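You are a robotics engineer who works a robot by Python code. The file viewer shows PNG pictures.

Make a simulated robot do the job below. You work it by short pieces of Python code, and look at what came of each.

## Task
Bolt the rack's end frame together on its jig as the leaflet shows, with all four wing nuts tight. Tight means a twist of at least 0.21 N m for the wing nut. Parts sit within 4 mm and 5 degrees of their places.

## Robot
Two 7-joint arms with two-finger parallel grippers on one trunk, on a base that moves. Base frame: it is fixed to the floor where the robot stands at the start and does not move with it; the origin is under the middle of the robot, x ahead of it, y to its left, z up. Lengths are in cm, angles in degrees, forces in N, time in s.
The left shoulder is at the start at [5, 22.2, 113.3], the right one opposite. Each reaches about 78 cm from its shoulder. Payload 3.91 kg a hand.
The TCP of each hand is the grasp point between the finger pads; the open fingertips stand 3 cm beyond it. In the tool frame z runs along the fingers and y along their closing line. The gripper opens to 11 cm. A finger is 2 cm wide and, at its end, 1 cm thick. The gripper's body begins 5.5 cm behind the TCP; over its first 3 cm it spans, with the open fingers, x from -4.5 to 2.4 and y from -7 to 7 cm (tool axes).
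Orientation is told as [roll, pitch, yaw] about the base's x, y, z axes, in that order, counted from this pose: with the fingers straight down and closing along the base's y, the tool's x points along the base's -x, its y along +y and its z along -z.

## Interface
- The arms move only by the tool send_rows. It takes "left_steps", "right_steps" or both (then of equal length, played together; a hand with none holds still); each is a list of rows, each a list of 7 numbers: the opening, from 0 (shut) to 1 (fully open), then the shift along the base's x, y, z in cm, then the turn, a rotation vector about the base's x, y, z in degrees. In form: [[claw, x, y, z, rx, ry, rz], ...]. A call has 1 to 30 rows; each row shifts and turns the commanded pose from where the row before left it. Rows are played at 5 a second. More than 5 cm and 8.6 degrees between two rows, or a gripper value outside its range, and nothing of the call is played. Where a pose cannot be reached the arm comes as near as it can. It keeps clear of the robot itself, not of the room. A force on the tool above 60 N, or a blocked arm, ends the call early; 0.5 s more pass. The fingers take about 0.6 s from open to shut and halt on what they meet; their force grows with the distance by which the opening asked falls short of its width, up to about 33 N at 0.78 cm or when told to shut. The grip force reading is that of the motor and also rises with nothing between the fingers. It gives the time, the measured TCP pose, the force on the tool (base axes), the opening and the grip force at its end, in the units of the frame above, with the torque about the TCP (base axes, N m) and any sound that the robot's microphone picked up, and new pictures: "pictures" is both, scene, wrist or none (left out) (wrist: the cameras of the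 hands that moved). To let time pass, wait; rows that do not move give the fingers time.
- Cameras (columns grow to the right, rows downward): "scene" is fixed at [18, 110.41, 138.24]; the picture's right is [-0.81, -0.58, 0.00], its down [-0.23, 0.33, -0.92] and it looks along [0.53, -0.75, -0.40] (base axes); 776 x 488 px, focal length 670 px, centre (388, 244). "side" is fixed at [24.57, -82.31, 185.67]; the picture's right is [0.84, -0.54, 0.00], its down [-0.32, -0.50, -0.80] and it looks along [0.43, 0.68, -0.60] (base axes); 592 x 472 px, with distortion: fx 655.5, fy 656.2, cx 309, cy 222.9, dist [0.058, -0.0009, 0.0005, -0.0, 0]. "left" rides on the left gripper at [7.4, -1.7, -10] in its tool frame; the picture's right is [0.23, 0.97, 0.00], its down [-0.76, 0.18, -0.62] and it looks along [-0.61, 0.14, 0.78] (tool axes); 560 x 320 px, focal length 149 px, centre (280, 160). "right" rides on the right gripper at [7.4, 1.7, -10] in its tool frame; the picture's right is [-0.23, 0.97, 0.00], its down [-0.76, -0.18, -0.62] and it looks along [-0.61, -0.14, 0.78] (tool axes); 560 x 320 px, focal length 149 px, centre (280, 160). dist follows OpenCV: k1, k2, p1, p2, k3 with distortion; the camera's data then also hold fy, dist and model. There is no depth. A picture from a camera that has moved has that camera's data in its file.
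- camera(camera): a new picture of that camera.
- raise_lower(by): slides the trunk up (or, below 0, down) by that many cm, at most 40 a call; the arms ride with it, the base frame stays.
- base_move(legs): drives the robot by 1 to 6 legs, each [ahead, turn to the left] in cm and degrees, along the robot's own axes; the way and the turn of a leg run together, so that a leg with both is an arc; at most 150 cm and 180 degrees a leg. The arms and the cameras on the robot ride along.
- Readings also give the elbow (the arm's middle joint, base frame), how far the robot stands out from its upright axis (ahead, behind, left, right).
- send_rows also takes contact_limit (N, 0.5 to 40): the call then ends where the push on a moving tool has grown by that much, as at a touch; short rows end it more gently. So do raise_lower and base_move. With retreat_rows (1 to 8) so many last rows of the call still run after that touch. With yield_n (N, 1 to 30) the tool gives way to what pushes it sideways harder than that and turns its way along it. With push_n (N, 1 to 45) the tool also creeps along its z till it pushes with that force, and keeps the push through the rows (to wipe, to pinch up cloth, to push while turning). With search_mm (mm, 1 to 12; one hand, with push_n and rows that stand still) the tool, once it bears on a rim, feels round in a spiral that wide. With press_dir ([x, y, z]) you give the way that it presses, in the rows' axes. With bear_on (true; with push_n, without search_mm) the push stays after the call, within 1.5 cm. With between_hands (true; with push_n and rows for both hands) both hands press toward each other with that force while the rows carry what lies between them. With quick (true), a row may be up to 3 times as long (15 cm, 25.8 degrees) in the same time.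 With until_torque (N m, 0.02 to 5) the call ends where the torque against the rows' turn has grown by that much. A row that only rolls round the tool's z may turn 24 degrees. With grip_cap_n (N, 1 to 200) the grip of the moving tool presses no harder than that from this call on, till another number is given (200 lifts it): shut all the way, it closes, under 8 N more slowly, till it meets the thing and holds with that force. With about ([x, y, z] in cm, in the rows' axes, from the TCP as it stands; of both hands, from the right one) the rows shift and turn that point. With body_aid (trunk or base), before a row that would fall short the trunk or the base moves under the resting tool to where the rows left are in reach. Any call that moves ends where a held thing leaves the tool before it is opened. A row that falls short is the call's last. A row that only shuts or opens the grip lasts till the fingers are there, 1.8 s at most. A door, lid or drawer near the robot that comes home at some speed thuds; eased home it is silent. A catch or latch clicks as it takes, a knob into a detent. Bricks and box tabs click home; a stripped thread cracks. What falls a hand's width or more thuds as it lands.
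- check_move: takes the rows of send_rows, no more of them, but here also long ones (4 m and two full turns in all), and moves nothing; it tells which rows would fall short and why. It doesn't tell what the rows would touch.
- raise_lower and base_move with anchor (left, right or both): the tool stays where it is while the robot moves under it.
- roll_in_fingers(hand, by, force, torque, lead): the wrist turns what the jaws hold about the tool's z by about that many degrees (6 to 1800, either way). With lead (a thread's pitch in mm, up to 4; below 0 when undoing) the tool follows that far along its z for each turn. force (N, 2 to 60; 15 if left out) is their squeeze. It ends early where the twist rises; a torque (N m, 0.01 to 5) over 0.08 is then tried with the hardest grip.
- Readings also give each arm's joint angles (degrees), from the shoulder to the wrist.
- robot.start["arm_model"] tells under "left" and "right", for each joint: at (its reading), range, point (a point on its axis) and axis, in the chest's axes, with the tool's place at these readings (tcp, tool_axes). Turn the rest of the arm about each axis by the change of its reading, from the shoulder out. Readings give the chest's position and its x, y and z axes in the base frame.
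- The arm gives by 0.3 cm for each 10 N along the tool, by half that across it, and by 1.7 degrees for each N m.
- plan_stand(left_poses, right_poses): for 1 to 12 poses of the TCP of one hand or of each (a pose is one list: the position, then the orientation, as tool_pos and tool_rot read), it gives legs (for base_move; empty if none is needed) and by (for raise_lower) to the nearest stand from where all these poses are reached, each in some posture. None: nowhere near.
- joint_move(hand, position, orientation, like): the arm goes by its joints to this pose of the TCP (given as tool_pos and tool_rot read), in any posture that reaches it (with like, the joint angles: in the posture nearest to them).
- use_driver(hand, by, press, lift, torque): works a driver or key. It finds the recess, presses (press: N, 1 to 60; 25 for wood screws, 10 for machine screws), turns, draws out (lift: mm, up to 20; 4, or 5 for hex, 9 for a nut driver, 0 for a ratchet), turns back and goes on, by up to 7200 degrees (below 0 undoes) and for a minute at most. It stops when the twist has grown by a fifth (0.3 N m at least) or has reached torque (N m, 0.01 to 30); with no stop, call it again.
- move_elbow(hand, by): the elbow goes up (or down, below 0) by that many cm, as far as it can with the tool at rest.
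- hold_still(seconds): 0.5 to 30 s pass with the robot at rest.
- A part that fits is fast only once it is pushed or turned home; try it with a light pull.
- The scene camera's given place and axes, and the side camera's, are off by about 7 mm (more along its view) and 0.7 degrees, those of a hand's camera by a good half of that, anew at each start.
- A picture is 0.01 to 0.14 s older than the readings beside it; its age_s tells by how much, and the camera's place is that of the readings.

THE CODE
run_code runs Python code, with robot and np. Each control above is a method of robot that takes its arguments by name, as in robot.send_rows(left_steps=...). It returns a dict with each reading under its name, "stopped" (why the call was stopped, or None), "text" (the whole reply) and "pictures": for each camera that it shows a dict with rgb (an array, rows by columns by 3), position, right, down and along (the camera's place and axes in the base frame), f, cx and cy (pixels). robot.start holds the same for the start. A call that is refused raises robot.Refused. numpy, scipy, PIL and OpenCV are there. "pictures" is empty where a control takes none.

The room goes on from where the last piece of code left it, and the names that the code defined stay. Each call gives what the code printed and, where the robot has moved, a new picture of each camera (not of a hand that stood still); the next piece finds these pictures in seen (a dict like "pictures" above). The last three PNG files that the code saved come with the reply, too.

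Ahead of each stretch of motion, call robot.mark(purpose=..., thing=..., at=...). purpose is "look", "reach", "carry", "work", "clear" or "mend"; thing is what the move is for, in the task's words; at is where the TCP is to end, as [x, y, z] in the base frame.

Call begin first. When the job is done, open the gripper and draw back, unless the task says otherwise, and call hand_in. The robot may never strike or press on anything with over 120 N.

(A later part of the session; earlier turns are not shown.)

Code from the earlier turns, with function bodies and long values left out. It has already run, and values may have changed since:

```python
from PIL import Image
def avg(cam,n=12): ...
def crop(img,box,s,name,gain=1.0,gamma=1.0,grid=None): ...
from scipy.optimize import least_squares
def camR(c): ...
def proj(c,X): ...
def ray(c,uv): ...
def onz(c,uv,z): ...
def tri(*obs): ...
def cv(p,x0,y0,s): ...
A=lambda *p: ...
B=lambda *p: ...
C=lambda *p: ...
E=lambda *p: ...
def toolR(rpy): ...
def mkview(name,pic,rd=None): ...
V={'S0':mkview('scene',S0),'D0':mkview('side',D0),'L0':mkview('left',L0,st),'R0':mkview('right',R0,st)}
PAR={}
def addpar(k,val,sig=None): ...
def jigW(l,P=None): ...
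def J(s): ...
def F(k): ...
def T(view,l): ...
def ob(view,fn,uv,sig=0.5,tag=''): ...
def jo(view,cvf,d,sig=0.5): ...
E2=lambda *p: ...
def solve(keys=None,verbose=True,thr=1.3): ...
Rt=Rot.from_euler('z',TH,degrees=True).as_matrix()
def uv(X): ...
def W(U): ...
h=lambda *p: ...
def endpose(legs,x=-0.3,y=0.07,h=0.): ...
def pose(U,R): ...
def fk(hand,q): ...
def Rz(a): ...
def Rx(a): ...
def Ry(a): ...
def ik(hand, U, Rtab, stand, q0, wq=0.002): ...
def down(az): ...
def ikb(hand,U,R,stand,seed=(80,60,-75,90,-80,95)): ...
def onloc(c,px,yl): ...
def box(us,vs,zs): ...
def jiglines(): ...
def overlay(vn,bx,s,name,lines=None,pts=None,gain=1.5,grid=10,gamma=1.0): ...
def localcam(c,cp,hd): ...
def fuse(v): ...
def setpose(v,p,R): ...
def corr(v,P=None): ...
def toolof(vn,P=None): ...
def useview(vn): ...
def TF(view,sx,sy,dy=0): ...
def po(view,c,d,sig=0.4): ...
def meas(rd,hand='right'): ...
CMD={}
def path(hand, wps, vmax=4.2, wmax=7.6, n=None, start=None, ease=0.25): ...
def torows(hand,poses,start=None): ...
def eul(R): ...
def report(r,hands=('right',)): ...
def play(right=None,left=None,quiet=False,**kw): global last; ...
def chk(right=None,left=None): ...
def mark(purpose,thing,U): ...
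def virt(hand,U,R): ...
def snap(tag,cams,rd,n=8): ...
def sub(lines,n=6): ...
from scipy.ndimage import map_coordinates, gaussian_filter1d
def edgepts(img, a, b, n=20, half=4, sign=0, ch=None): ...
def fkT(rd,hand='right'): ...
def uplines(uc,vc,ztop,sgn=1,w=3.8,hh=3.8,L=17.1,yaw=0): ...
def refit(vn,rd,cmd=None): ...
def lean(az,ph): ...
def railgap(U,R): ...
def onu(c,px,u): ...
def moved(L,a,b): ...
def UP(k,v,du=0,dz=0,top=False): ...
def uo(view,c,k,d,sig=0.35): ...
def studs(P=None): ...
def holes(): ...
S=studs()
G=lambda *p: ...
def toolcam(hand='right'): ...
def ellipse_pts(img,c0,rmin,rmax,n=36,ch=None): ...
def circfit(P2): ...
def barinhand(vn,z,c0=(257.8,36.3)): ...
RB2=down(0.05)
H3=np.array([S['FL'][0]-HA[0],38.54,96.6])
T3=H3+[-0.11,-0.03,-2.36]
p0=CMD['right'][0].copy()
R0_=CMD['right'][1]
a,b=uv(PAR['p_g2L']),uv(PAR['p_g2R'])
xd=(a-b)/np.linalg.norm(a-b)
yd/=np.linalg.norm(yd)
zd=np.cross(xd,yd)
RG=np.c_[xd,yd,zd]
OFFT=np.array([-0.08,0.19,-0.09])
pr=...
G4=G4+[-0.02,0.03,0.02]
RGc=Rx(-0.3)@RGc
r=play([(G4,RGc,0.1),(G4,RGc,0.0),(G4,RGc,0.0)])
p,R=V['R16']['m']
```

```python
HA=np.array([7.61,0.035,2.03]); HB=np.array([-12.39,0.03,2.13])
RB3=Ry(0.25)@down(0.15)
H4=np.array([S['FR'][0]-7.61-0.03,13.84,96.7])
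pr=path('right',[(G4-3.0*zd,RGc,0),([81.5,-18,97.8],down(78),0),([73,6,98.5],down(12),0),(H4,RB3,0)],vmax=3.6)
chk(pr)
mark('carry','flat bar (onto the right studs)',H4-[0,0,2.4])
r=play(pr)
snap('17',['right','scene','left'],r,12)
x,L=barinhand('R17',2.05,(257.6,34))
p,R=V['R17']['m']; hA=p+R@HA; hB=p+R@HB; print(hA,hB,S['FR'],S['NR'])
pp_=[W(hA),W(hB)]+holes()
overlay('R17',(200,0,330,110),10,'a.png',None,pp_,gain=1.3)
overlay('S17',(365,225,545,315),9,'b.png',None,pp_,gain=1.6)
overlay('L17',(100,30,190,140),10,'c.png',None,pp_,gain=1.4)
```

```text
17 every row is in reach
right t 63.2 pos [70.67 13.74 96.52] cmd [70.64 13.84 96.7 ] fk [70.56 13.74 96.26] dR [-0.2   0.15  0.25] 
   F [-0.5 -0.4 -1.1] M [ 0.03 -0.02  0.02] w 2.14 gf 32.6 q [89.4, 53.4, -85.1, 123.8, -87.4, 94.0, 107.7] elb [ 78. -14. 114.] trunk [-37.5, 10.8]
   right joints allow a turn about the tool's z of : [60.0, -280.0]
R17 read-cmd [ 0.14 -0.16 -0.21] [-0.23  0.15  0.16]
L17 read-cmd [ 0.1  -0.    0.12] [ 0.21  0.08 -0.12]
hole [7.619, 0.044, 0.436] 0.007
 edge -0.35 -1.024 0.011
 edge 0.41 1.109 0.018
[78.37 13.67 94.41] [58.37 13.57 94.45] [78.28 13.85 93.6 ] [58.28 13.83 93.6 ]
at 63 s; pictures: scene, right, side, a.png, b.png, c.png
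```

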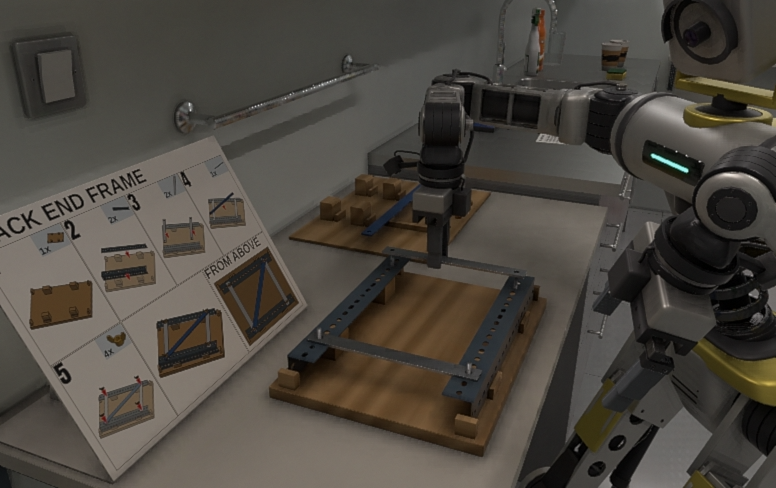

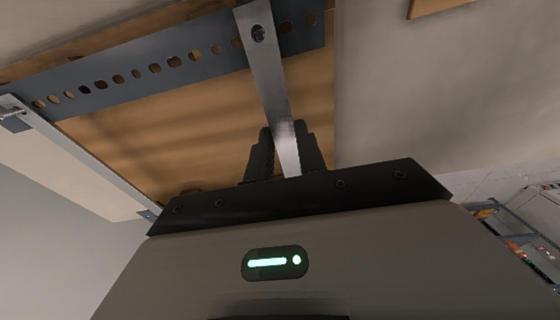

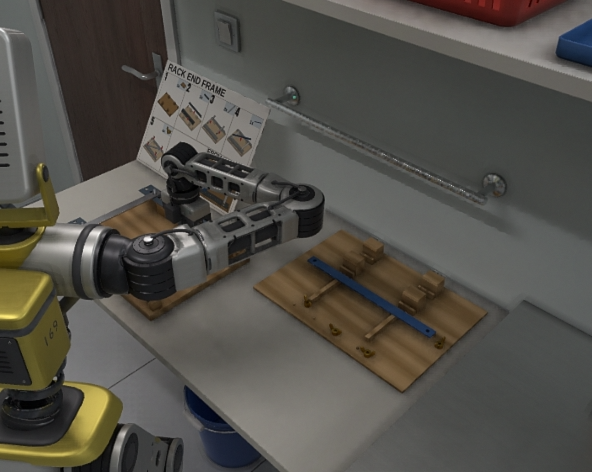

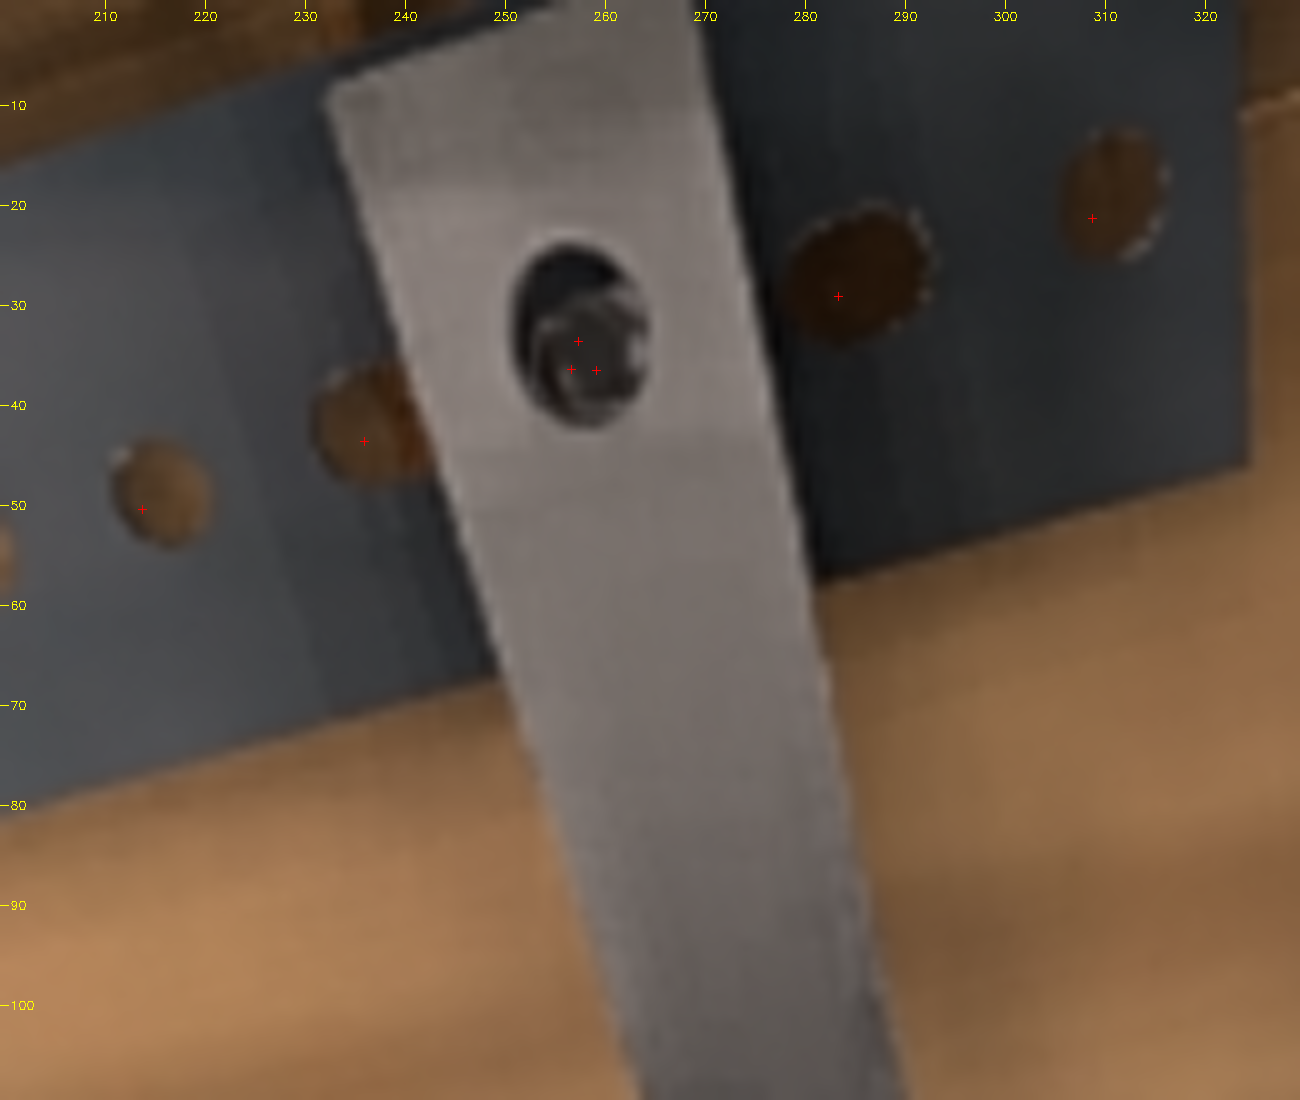

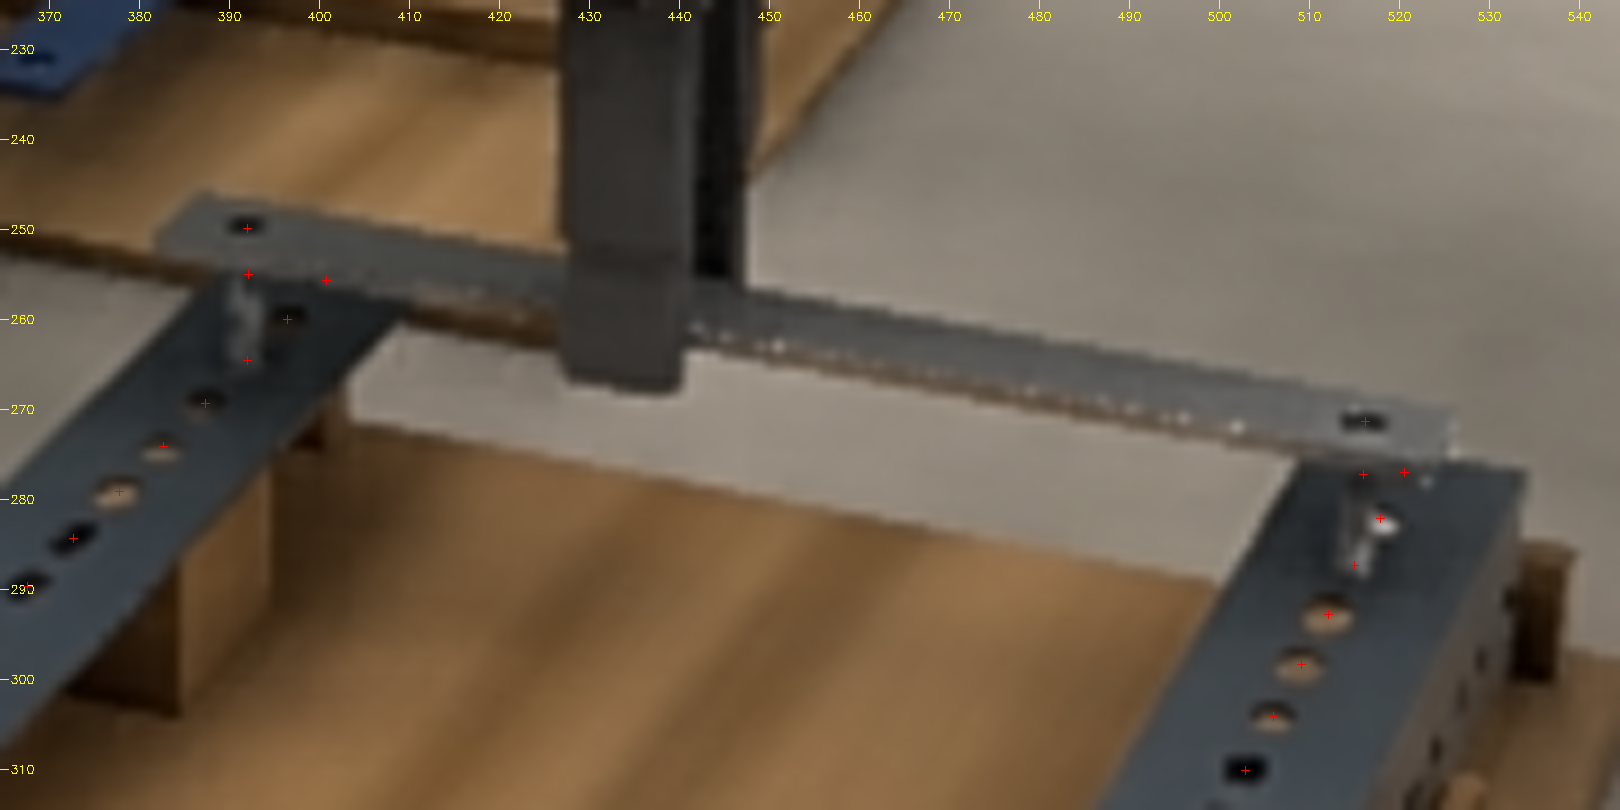

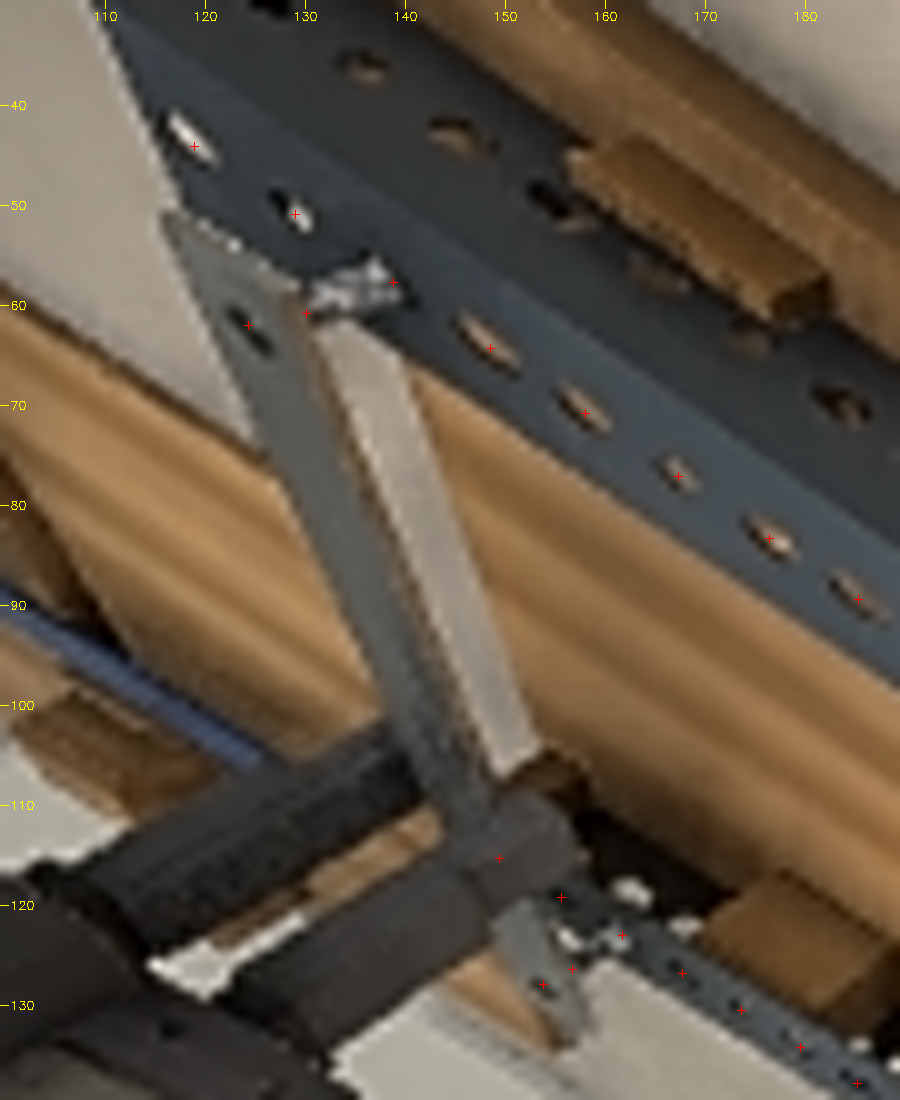

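```python
def slotfit(vn,X,rmin=0.2,rmax=0.8,n=32):
    # X: rough middle (table frame) of a slot in a level face; returns the middle found, radius, half length, residual
    c=corr(V[vn]); img=V[vn]['rgb']; X=np.array(X,float)
    for it in range(2):
        out=[]; s=np.arange(rmin,rmax,.005)
        for a in np.linspace(0,2*np.pi,n,endpoint=False):
            d=np.array([np.cos(a),np.sin(a),0]); q=proj(c,W(X+s[:,None]*d)); step=np.linalg.norm(q[-1]-q[0])/len(s)
            prof=np.stack([map_coordinates(img[...,k],[q[:,1],q[:,0]],order=1,mode='nearest') for k in range(3)],1)
            g=gaussian_filter1d(prof,0.5/step,axis=0,order=1); m=np.linalg.norm(g,axis=1); i=np.argmax(m); w=np.clip(m-0.6*m[i],0,None)*(np.abs(s-s[i])<1.2/step*.005)
            out.append((X+d*(w@s/w.sum()))[:2])
        out=np.array(out)
        def f(x):
            dv=np.clip(np.abs(out[:,1]-x[1])-x[3],0,None); return np.hypot(out[:,0]-x[0],dv)-x[2]
        sol=least_squares(f,np.r_[X[:2],0.36,0.08],bounds=([-1e3,-1e3,0.25,0],[1e3,1e3,0.5,0.35]),loss='cauchy',f_scale=0.02); X[:2]=sol.x[:2]
    return X,sol.x[2],sol.x[3],np.median(np.abs(sol.fun))
def autoholes(vn,k,vs,sig=0.3,maxres=0.025):
    c=corr(V[vn])
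    for v in vs:
        X=uv(UP(k,v)(PAR)); q=proj(c,W(X))[0]
        if not(8<q[0]<552 and 8<q[1]<165): continue
        Y,rr,ll,res=slotfit(vn,X); ok=res<maxres and np.linalg.norm(Y-X)<0.3
        print(vn,k,round(v,2),(Y-X)[:2],round(rr,2),round(ll,2),round(res,3),ok)
        if ok: ob(vn,UP(k,v),proj(c,W(Y))[0],sig,k+str(round(v,2)))
for k in ('R13','R14','R17'): useview(k)
autoholes('R17','uF',[-16.15,-14.25,-8.55,-6.65,-4.75,-2.85,-.95,.95,2.85,4.75,6.65,8.55])
autoholes('R13','uF',[16.15,10.45,8.55,6.65,4.75])
autoholes('R14','uF',[16.15,14.25,8.55,6.65])
ob('R14',UP('uF',12.35,top=True),cv((546,353),200,0,10),0.3,'top')
SD=solve(); S=studs(); print(S,PAR['right'],PAR['s_R17'],PAR['s_R13'],PAR['s_R14'],PAR['sh'],PAR['uz'])
p,R=toolof('R17'); p=uv(p); R=Rt.T@R; print(p+R@np.array([7.615,0.04,2.03]),p+R@HB,eul(R))
cS=corr(V['S17']); cL=corr(V['L11'])
print([uv(x) if i==0 else x for i,x in enumerate(tri((cS,cv((1363,421),365,225,9)),(cL,cv((252,331),100,30,10))))])
print([uv(x) if i==0 else x for i,x in enumerate(tri((cS,cv((246,226),365,225,9)),(cL,cv((547,987),100,30,10))))])
```

```text
R17 uF -16.15 [ 0.08 -0.12] 0.31 0.05 0.011 True
R17 uF -14.25 [ 0.05 -0.15] 0.33 0.16 0.01 True
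R17 uF -8.55 [ 0.05 -0.19] 0.34 0.06 0.008 True
R17 uF -6.65 [ 0.06 -0.2 ] 0.35 0.18 0.011 True
R17 uF -4.75 [ 0.04 -0.2 ] 0.33 0.29 0.006 True
R17 uF -2.85 [ 0.05 -0.21] 0.33 0.2 0.006 True
R17 uF -0.95 [ 0.04 -0.22] 0.33 0.05 0.007 True
R17 uF 0.95 [ 0.04 -0.24] 0.33 0.2 0.009 True
R17 uF 2.85 [ 0.04 -0.24] 0.32 0.27 0.006 True
R17 uF 4.75 [ 0.04 -0.26] 0.32 0.18 0.009 True
R17 uF 6.65 [ 0.02 -0.29] 0.32 0.08 0.008 True
R17 uF 8.55 [ 0.01 -0.3 ] 0.33 0.24 0.019 True
R13 uF 16.15 [ 0.09 -0.03] 0.34 0.22 0.007 True
R13 uF 10.45 [ 0.07 -0.02] 0.34 0.25 0.015 True
R13 uF 8.55 [ 0.07 -0.03] 0.36 0.2 0.008 True
R13 uF 6.65 [ 0.07 -0.01] 0.33 0.06 0.012 True
R14 uF 16.15 [-0.04 -0.04] 0.28 0.27 0.014 True
R14 uF 14.25 [ 0.01 -0.04] 0.33 0.06 0.009 True
R14 uF 8.55 [0.01 0.01] 0.36 0.17 0.008 True
rms 0.27665797443185297
 big S0 -a b 0 [-0.51 -1.35]
 big L0 fing [-0.68  1.18]
 big R10 top [0.2  1.33]
{'NL': array([58.33, 38.5 , 93.59]), 'NR': array([58.29, 13.8 , 93.59]), 'FL': array([78.37, 38.52, 93.59]), 'FR': array([78.3 , 13.82, 93.59])} [-0.28  0.53  0.09  0.39  0.22 -0.32] [-0.04  0.11  0.05  0.02  0.   -0.03] [-0.04 -0.02 -0.01 -0.    0.    0.02] [ 0.02 -0.02  0.05  0.01 -0.01 -0.02] [1.71] [91.88]
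[78.36 13.79 94.46] [58.35 13.7  94.5 ] [   0.21   -0.39 -179.72]
[array([58.38, 13.76, 94.53]), [array([ 0. , -0.1]), array([ 0.1, -0. ])]]
[array([78.32, 13.87, 94.48]), [array([-0. ,  0.2]), array([-0.2,  0. ])]]
at 63 s; pictures: none, as the robot has not moved
```

```python
RB4=Rz(-0.12)@RB3
d=np.array([-0.06,0.05,0])
r=play(path('right',[(H4+d+[0,0,-0.3],RB4,0),(H4+d+[0,0,-2.34],RB4,0)],vmax=0.45),contact_limit=4)
snap('18',['right','scene'],r,6)
overlay('R18',(200,0,330,110),8,'a.png',None,holes(),gain=1.3)
crop(V['S18']['rgb'],(365,225,545,315),8,'b.png',1.6)
```

```text
right t 65.0 pos [70.53 14.   94.52] cmd [70.58 13.89 94.36] fk [70.42 13.93 94.1 ] dR [-0.2   0.15  0.37] 
   F [ 0.39 -0.09 -1.1 ] M [-0.   -0.05 -0.01] w 2.14 gf 33.4 q [86.7, 53.1, -86.6, 123.9, -90.8, 91.8, 107.9] elb [ 78. -14. 112.] trunk [-37.5, 10.8]
   right joints allow a turn about the tool's z of : [60.0, -280.0]
R18 read-cmd [-0.08  0.02  0.03] [-0.16  0.11  0.33]
at 65 s; pictures: scene, right, side, a.png, b.png
```

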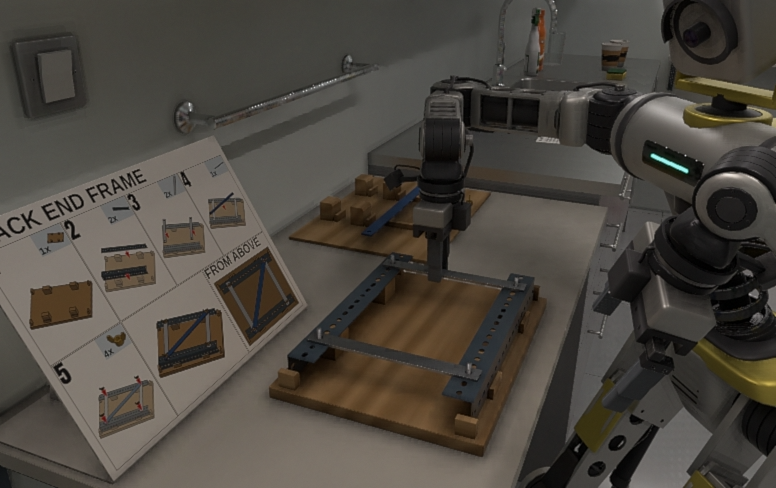

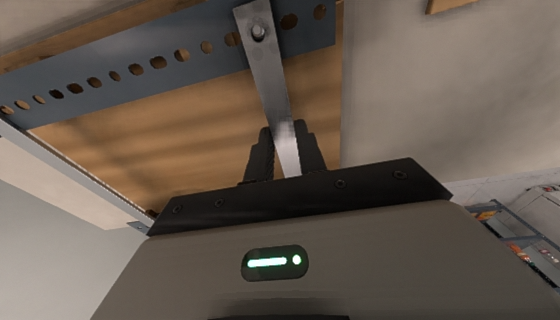

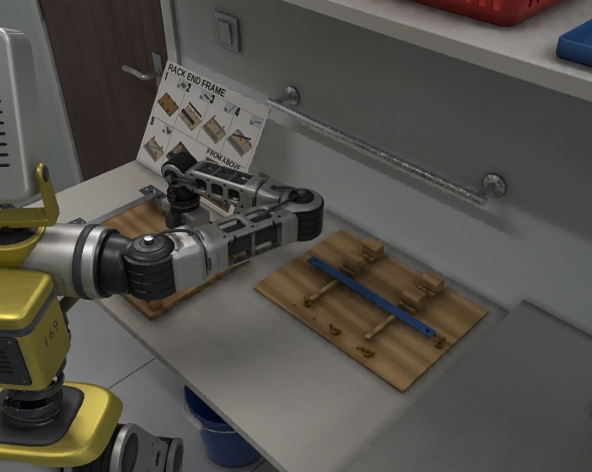

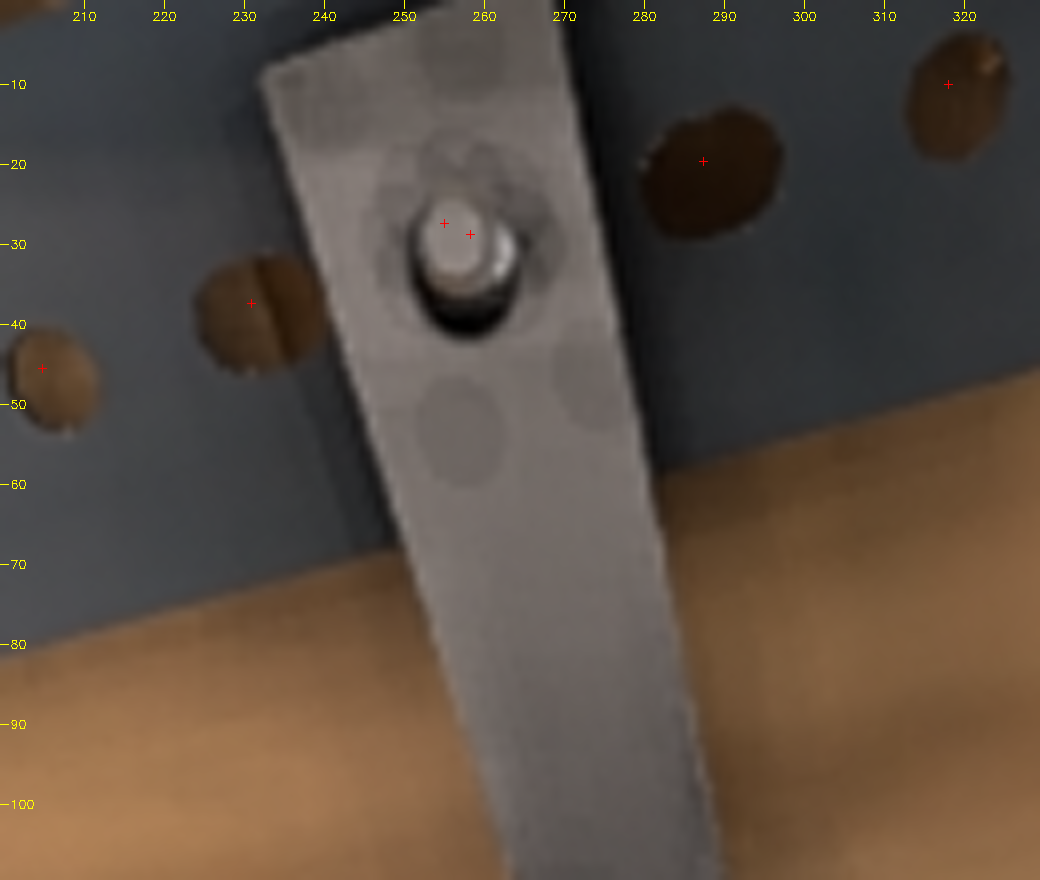

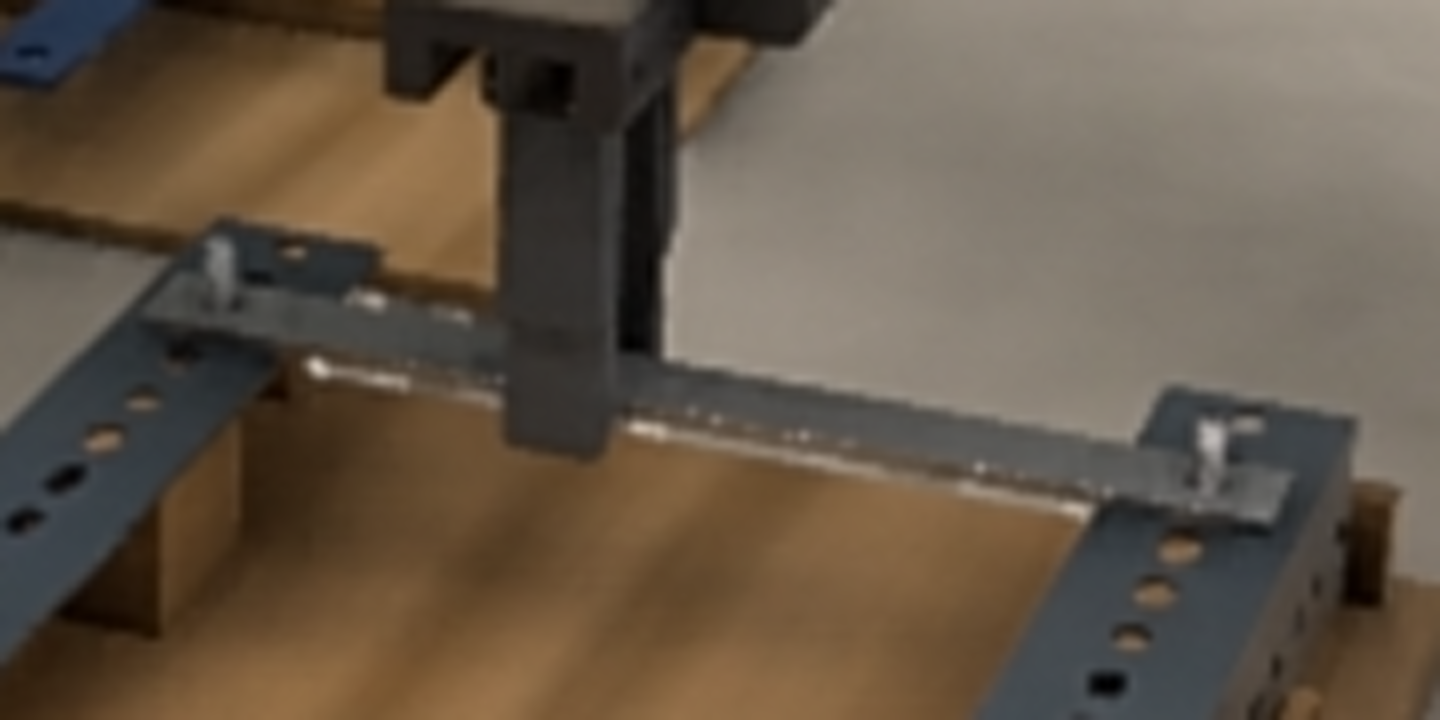

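```python
p0=CMD['right'][0]+[0.04,0,-0.14]; R0_=CMD['right'][1]
r=play([(p0,R0_,0.0)],quiet=True) if False else None
mark('clear','flat bar (second, on the right studs)',p0)
r=play([(p0,R0_,0.0),(p0,R0_,0.25),(p0,R0_,0.30)],quiet=True)
a,b=uv(PAR['p_blueL']),uv(PAR['p_blueR']); print(a,b)
RB=Ry(-0.15)@Rx(-0.1)@down(90.0)
G5=np.array([(a[0]+b[0])/2,(a[1]+b[1])/2,88.33+2.0])-[0,0.14,-0.1]
pr=path('right',[(p0+[0,0,3.2],R0_,0.3),([75,6,99],down(18),0.3),([89,-17.5,96.5],down(82),0.3),(G5+[0,0,2.7],RB,0.3)],vmax=4.0)
chk(pr)
mark('reach','diagonal (blue)',G5)
r=play(pr)
snap('19',['right','scene','left','side'],r,8)
overlay('R19',(80,0,450,200),4,'a.png',None,[PAR[k] for k in PAR if k.startswith('p_')],gain=1.3)
overlay('S19',(270,235,560,450),5,'b.png',None,holes(),gain=1.6)
c=corr(V['R19'])
for du in (-1.09,1.09):
    A_,B_=proj(c,W([[91.05+du,-13,88.33],[91.05+du,-19.5,88.33]])); e=edgepts(c['rgb'],A_,B_,6,3); print(np.array([uv(onz(c,p,88.33))[:2] for p in e]).T)
```

```text
[91.04 -5.37 88.33] [ 91.08 -37.15  88.31]
16 every row is in reach
right t 69.8 pos [ 91.26 -21.36  92.9 ] cmd [ 91.06 -21.4   93.13] fk [ 91.05 -21.31  93.2 ] dR [0.1  0.15 0.1 ] 
   F [-0.88  0.2   0.5 ] M [-0.02 -0.05  0.  ] w 3.32 gf 0.0 q [82.8, 98.5, -86.0, 88.7, -88.8, 86.9, -62.4] elb [ 65. -33. 113.] trunk [-37.5, 10.8]
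   right joints allow a turn about the tool's z of : [230.0, -110.0]
R19 read-cmd [ 0.17  0.08 -0.23] [0.14 0.16 0.06]
L19 read-cmd [0.1  0.01 0.13] [ 0.2   0.08 -0.11]
[[ 90.03  90.03  90.04  90.05  90.06  90.07]
 [-13.   -14.01 -15.14 -16.41 -17.85 -19.49]]
[[ 92.22  92.25  92.23  92.25  92.24  92.26]
 [-13.01 -14.01 -15.14 -16.41 -17.85 -19.5 ]]
at 70 s; pictures: scene, right, side, a.png, b.png
```

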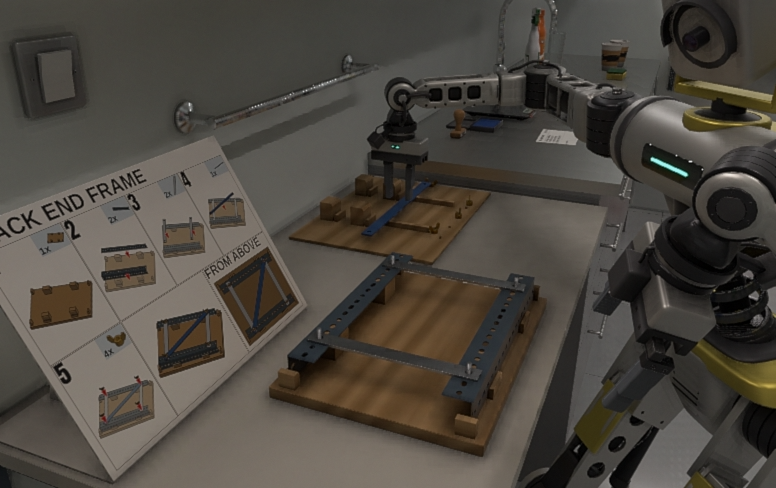

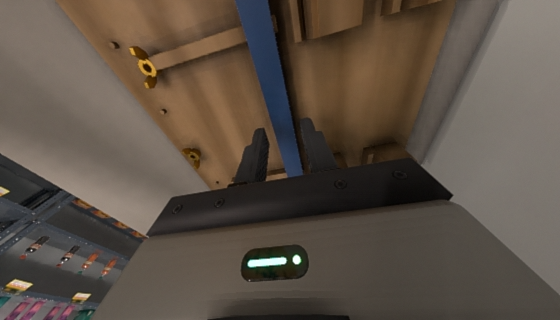

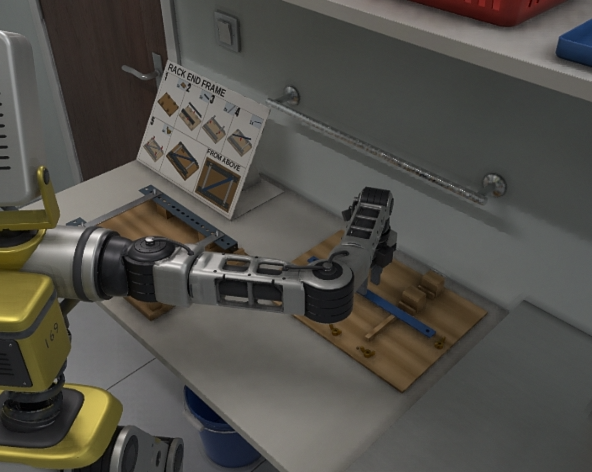

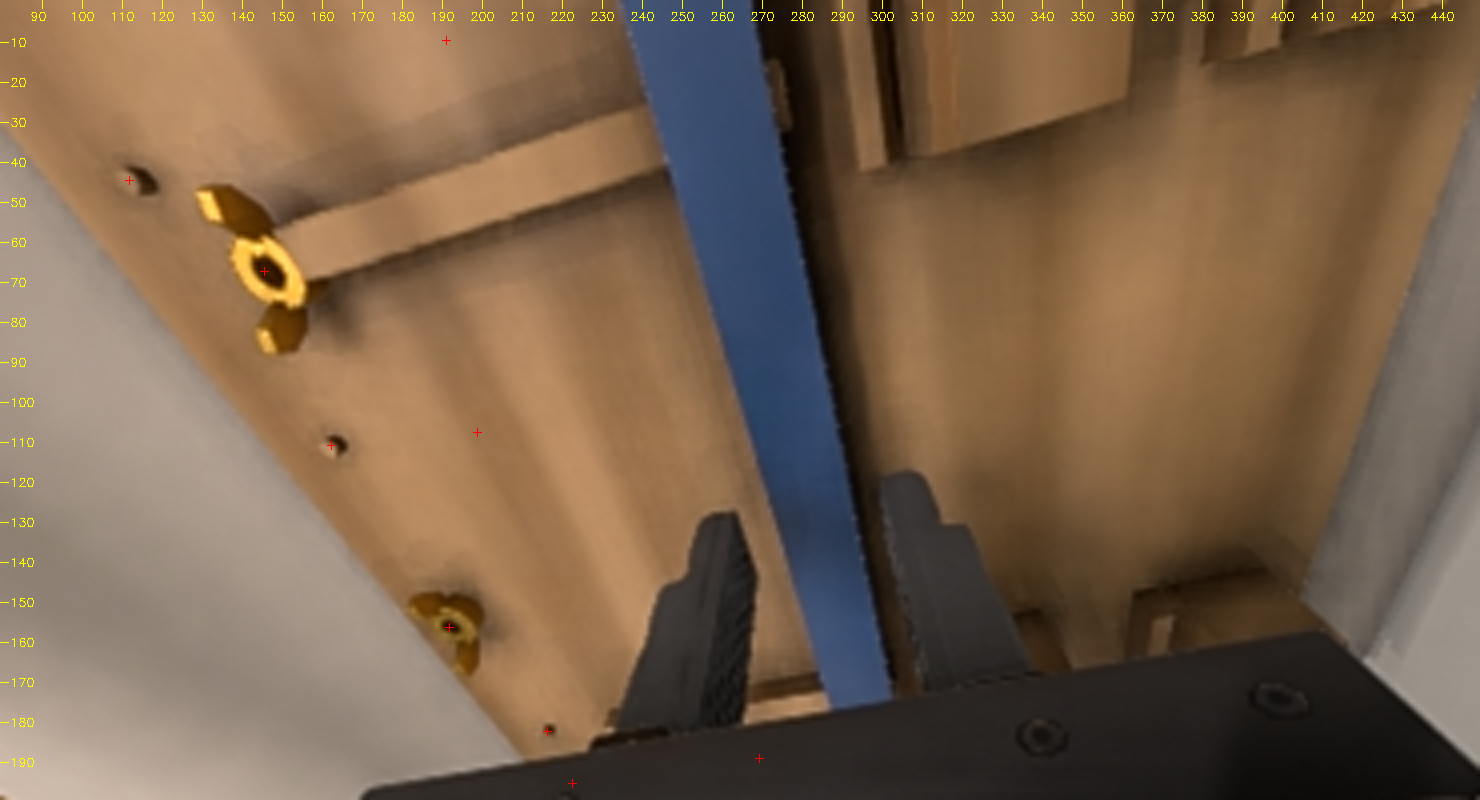

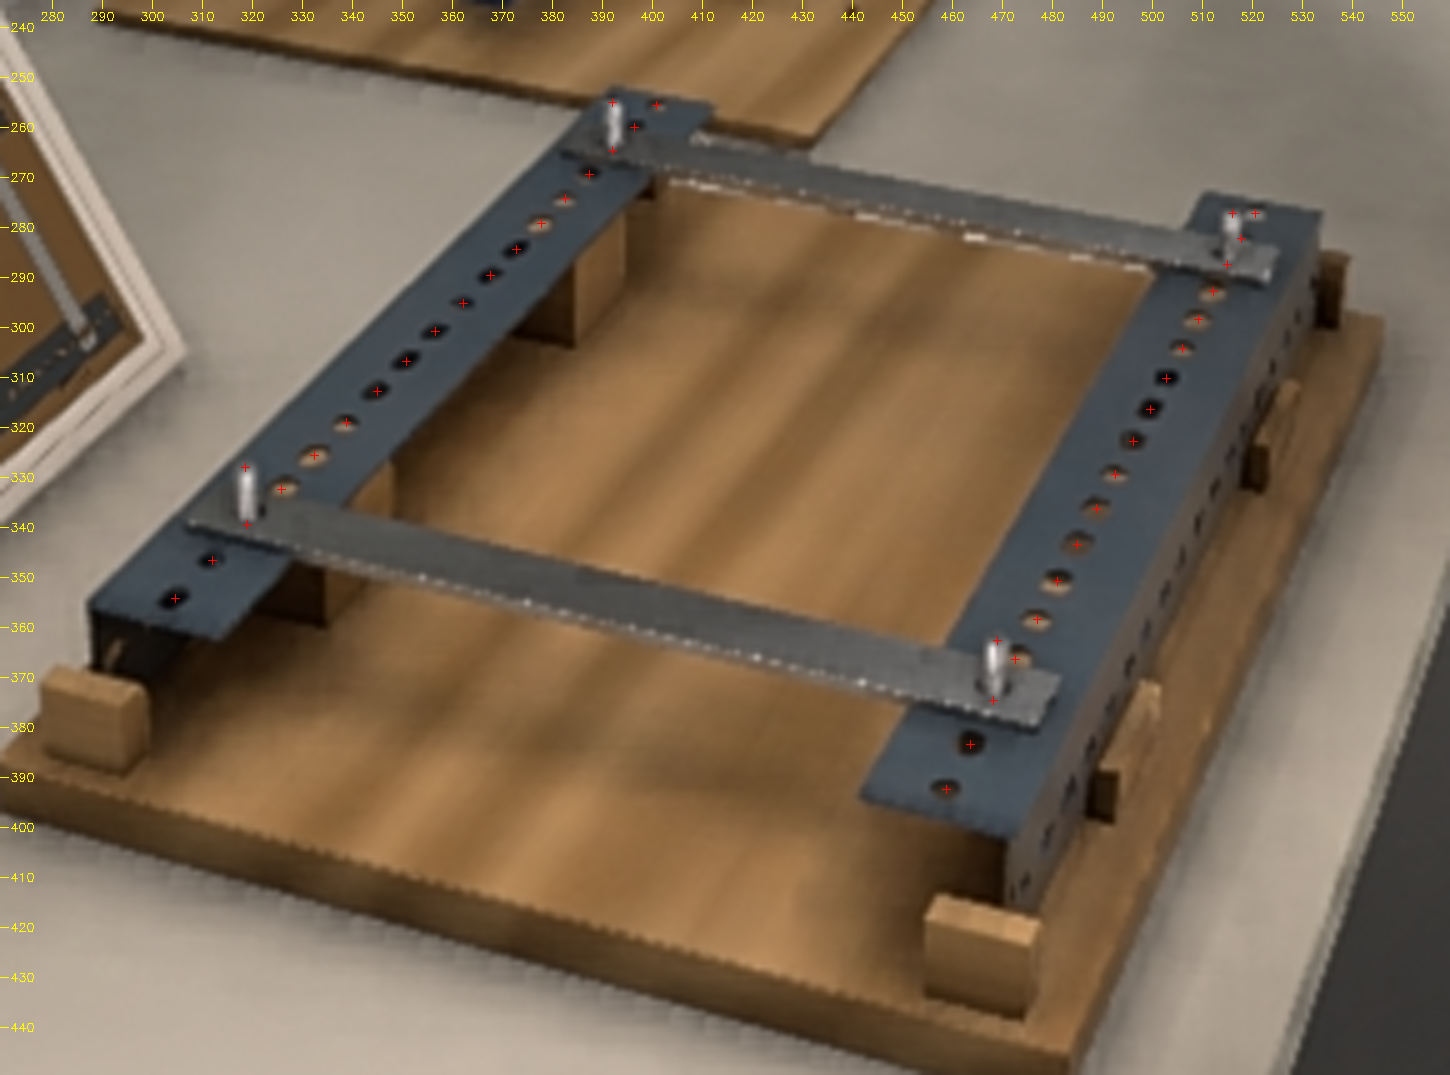

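```python
G5=G5+[-0.07,0.03,0.05]
r=play(path('right',[(G5,RB,0.28)],vmax=1.1))
r=play([(G5,RB,0.1),(G5,RB,0.0),(G5,RB,0.0)])
snap('20',['right'],r,8)
useview('R20'); useview('R19')
crop(V['R20']['rgb'],(60,0,360,200),5,'a.png',1.3,grid=10)
def baredges(vn,z):
    tc=toolcam(); img=V[vn]['rgb']; L=[]
    for y in (-1.09,1.09):
        a_,b_=proj(tc,[[8.6,y,z],[1.8 if y<0 else -1.0,y,z]]); e=edgepts(img,a_,b_,16,2.5); q=np.array([onz(tc,p,z) for p in e]); k=np.polyfit(q[:,0],q[:,1],1); L.append(k); print(' edge',np.degrees(k[0]).round(2),k[1].round(3),np.std(np.polyval(k,q[:,0])-q[:,1]).round(3))
    return L
baredges('R20',2.0)
p,R=V['R20']['m']; print((a-p)@R,(b-p)@R)
```

```text
right t 71.0 pos [ 91.12 -21.28  90.5 ] cmd [ 90.99 -21.37  90.48] fk [ 90.89 -21.33  90.62] dR [-0.    0.15  0.1 ] 
   F [-0.56  0.23 -0.4 ] M [-0.01  0.01 -0.01] w 3.12 gf 0.0 q [80.3, 98.3, -88.7, 88.8, -88.5, 81.8, -62.2] elb [ 65. -33. 113.] trunk [-37.5, 10.8]
   right joints allow a turn about the tool's z of : [230.0, -110.0]
right t 72.0 pos [ 91.13 -21.28  90.5 ] cmd [ 90.99 -21.37  90.48] fk [ 90.91 -21.31  90.62] dR [-0.    0.15  0.1 ] 
   F [-0.56  0.23  0.8 ] M [-0.   -0.02  0.03] w 2.16 gf 33.1 q [80.3, 98.3, -88.7, 88.8, -88.5, 81.7, -62.2] elb [ 65. -33. 113.] trunk [-37.5, 10.8]
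   left_mean force : [0.32, -0.23, -0.28]
   right_mean force : [0.02, -0.25, 0.03]
   right joints allow a turn about the tool's z of : [230.0, -110.0]
R20 read-cmd [ 0.09  0.04 -0.08] [0.06 0.14 0.14]
 edge -0.37 -1.016 0.006
 edge 0.38 1.095 0.026
[15.96 -0.    2.06] [-15.81  -0.04   2.1 ]
at 72 s; pictures: scene, right, side, a.png
```

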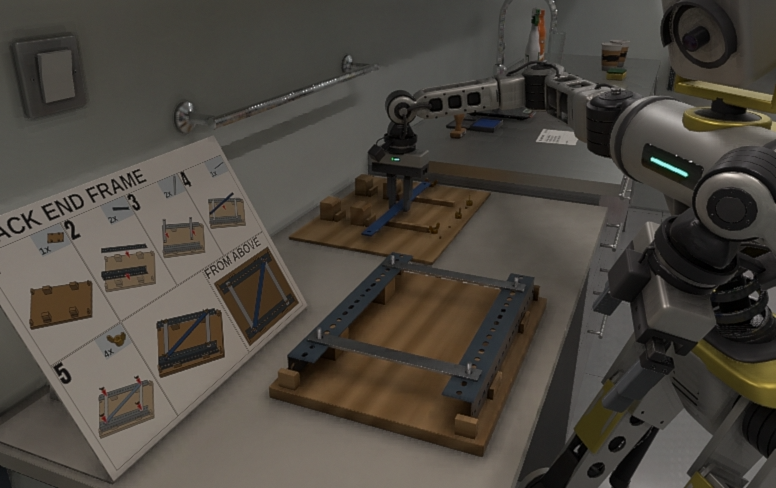

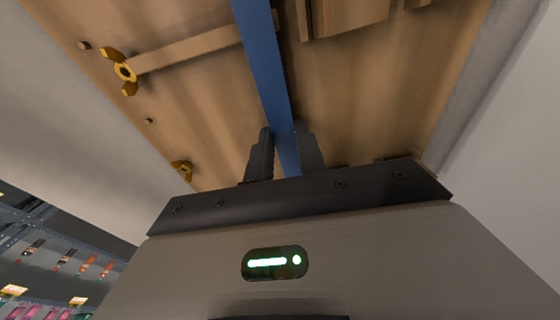

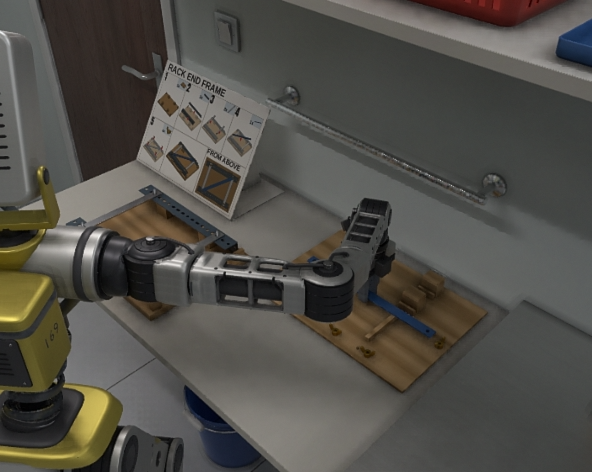

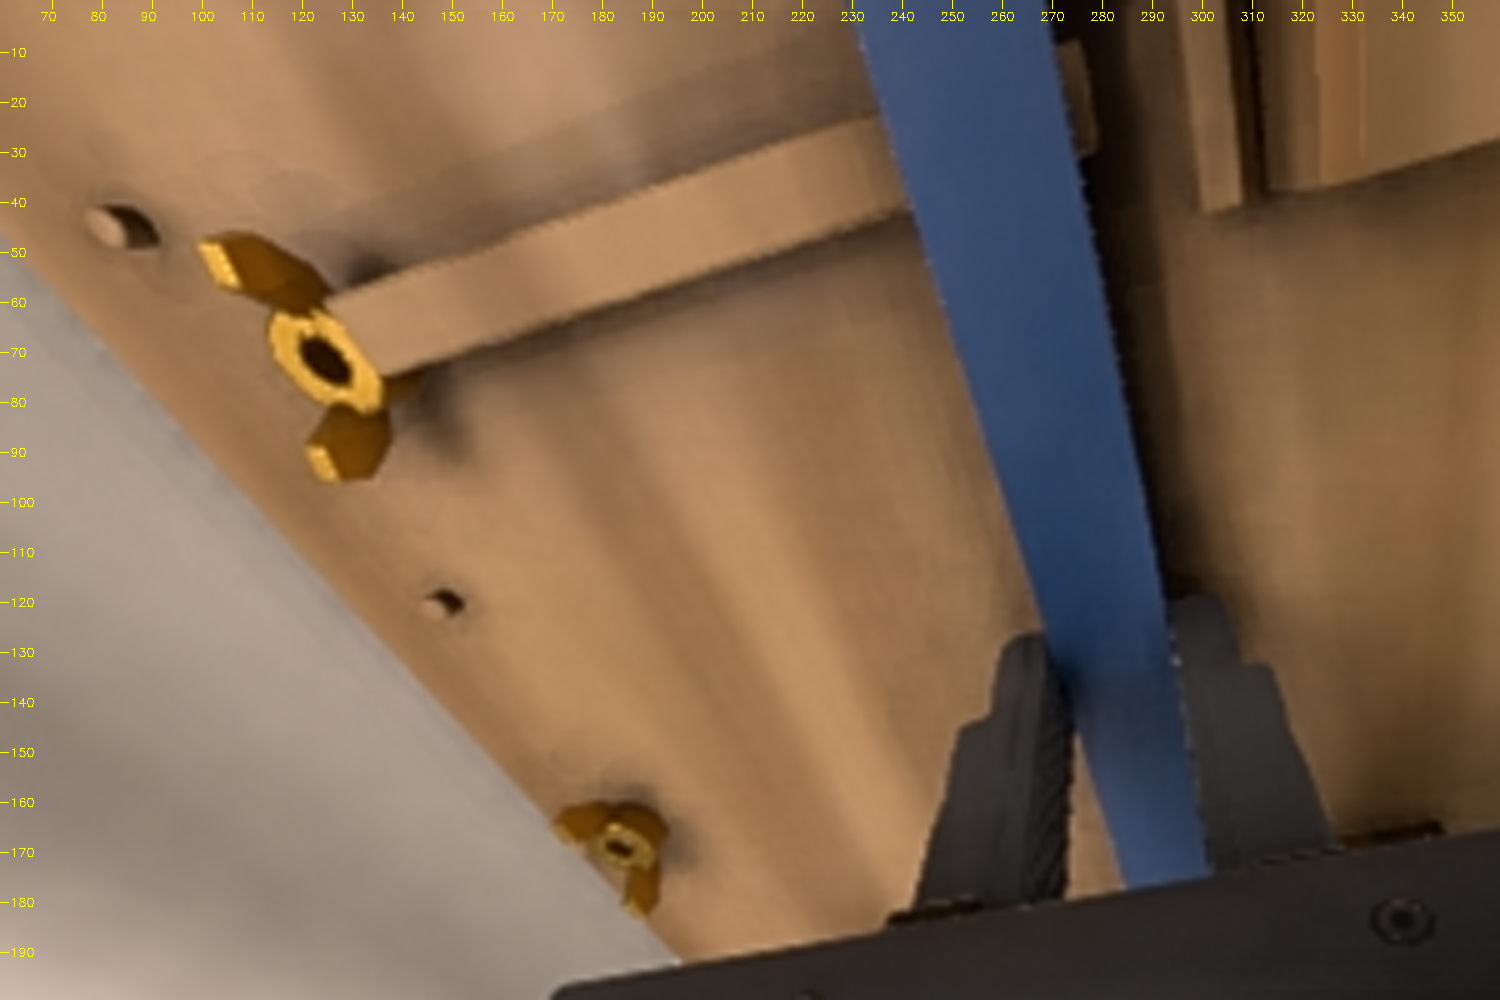

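```python
HA=np.array([15.96,0.04,2.07]); HB=np.array([-15.81,0.04,2.09])
dd=S['NL']-S['FR']; azD=np.degrees(np.arctan2(dd[1],dd[0])); RD=down(azD)
H5=(S['NL']+S['FR'])/2+[0,0,1.0]-RD@((HA+HB)/2); print(azD,H5)
pr=path('right',[(G5+[0,0,3.2],RB,0),([87,-15,98],down(95),0),([72,17,98.6],down(124),0),(H5,RD,0)],vmax=3.7)
chk(pr)
mark('carry','diagonal (near left stud to far right stud)',H5-[0,0,2.0])
r=play(pr)
snap('21',['right','scene','left','side'],r,12)
baredges('R21',2.07)
p,R=V['R21']['m']; hA=p+R@HA; hB=p+R@HB; print(hA,hB,S['NL'],S['FR'])
pp_=[W(hA),W(hB)]+[W(x) for x in S.values()]
a_=overlay('S21',(440,335,500,395),12,None,None,pp_,gain=1.8);b_=overlay('S21',(365,225,425,285),12,None,None,pp_,gain=1.8)
c_=overlay('L21',(225,120,270,165),16,None,None,pp_,gain=1.6);d_=overlay('L21',(135,105,180,150),16,None,None,pp_,gain=1.6)
Image.fromarray(np.vstack([np.hstack([a_,b_]),np.hstack([c_,d_])])).save('a.png')
overlay('R21',(0,0,560,200),3,'b.png',None,holes(),gain=1.3)
```

```text
128.9844285735916 [68.33 26.08 96.67]
18 every row is in reach
right t 76.0 pos [68.09 26.1  96.6 ] cmd [68.33 26.08 96.67] fk [68.1  26.13 96.33] dR [-0.01 -0.14  0.02] 
   F [-0.08  0.53 -2.1 ] M [-0.02 -0.02 -0.01] w 2.16 gf 32.9 q [88.8, 28.0, -84.7, 103.7, -90.0, 95.0, -15.8] elb [ 78.  -1. 113.] trunk [-37.5, 10.8]
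   right joints allow a turn about the tool's z of : [190.0, -150.0]
R21 read-cmd [-0.14  0.05 -0.13] [ 0.   -0.1  -0.04]
L21 read-cmd [0.1  0.01 0.12] [ 0.23  0.15 -0.1 ]
 edge -0.35 -1.028 0.005
 edge 0.27 1.098 0.016
[58.19 38.57 94.45] [78.16 13.86 94.46] [58.33 38.5  93.59] [78.3  13.82 93.59]
at 76 s; pictures: scene, right, side, a.png, b.png
```

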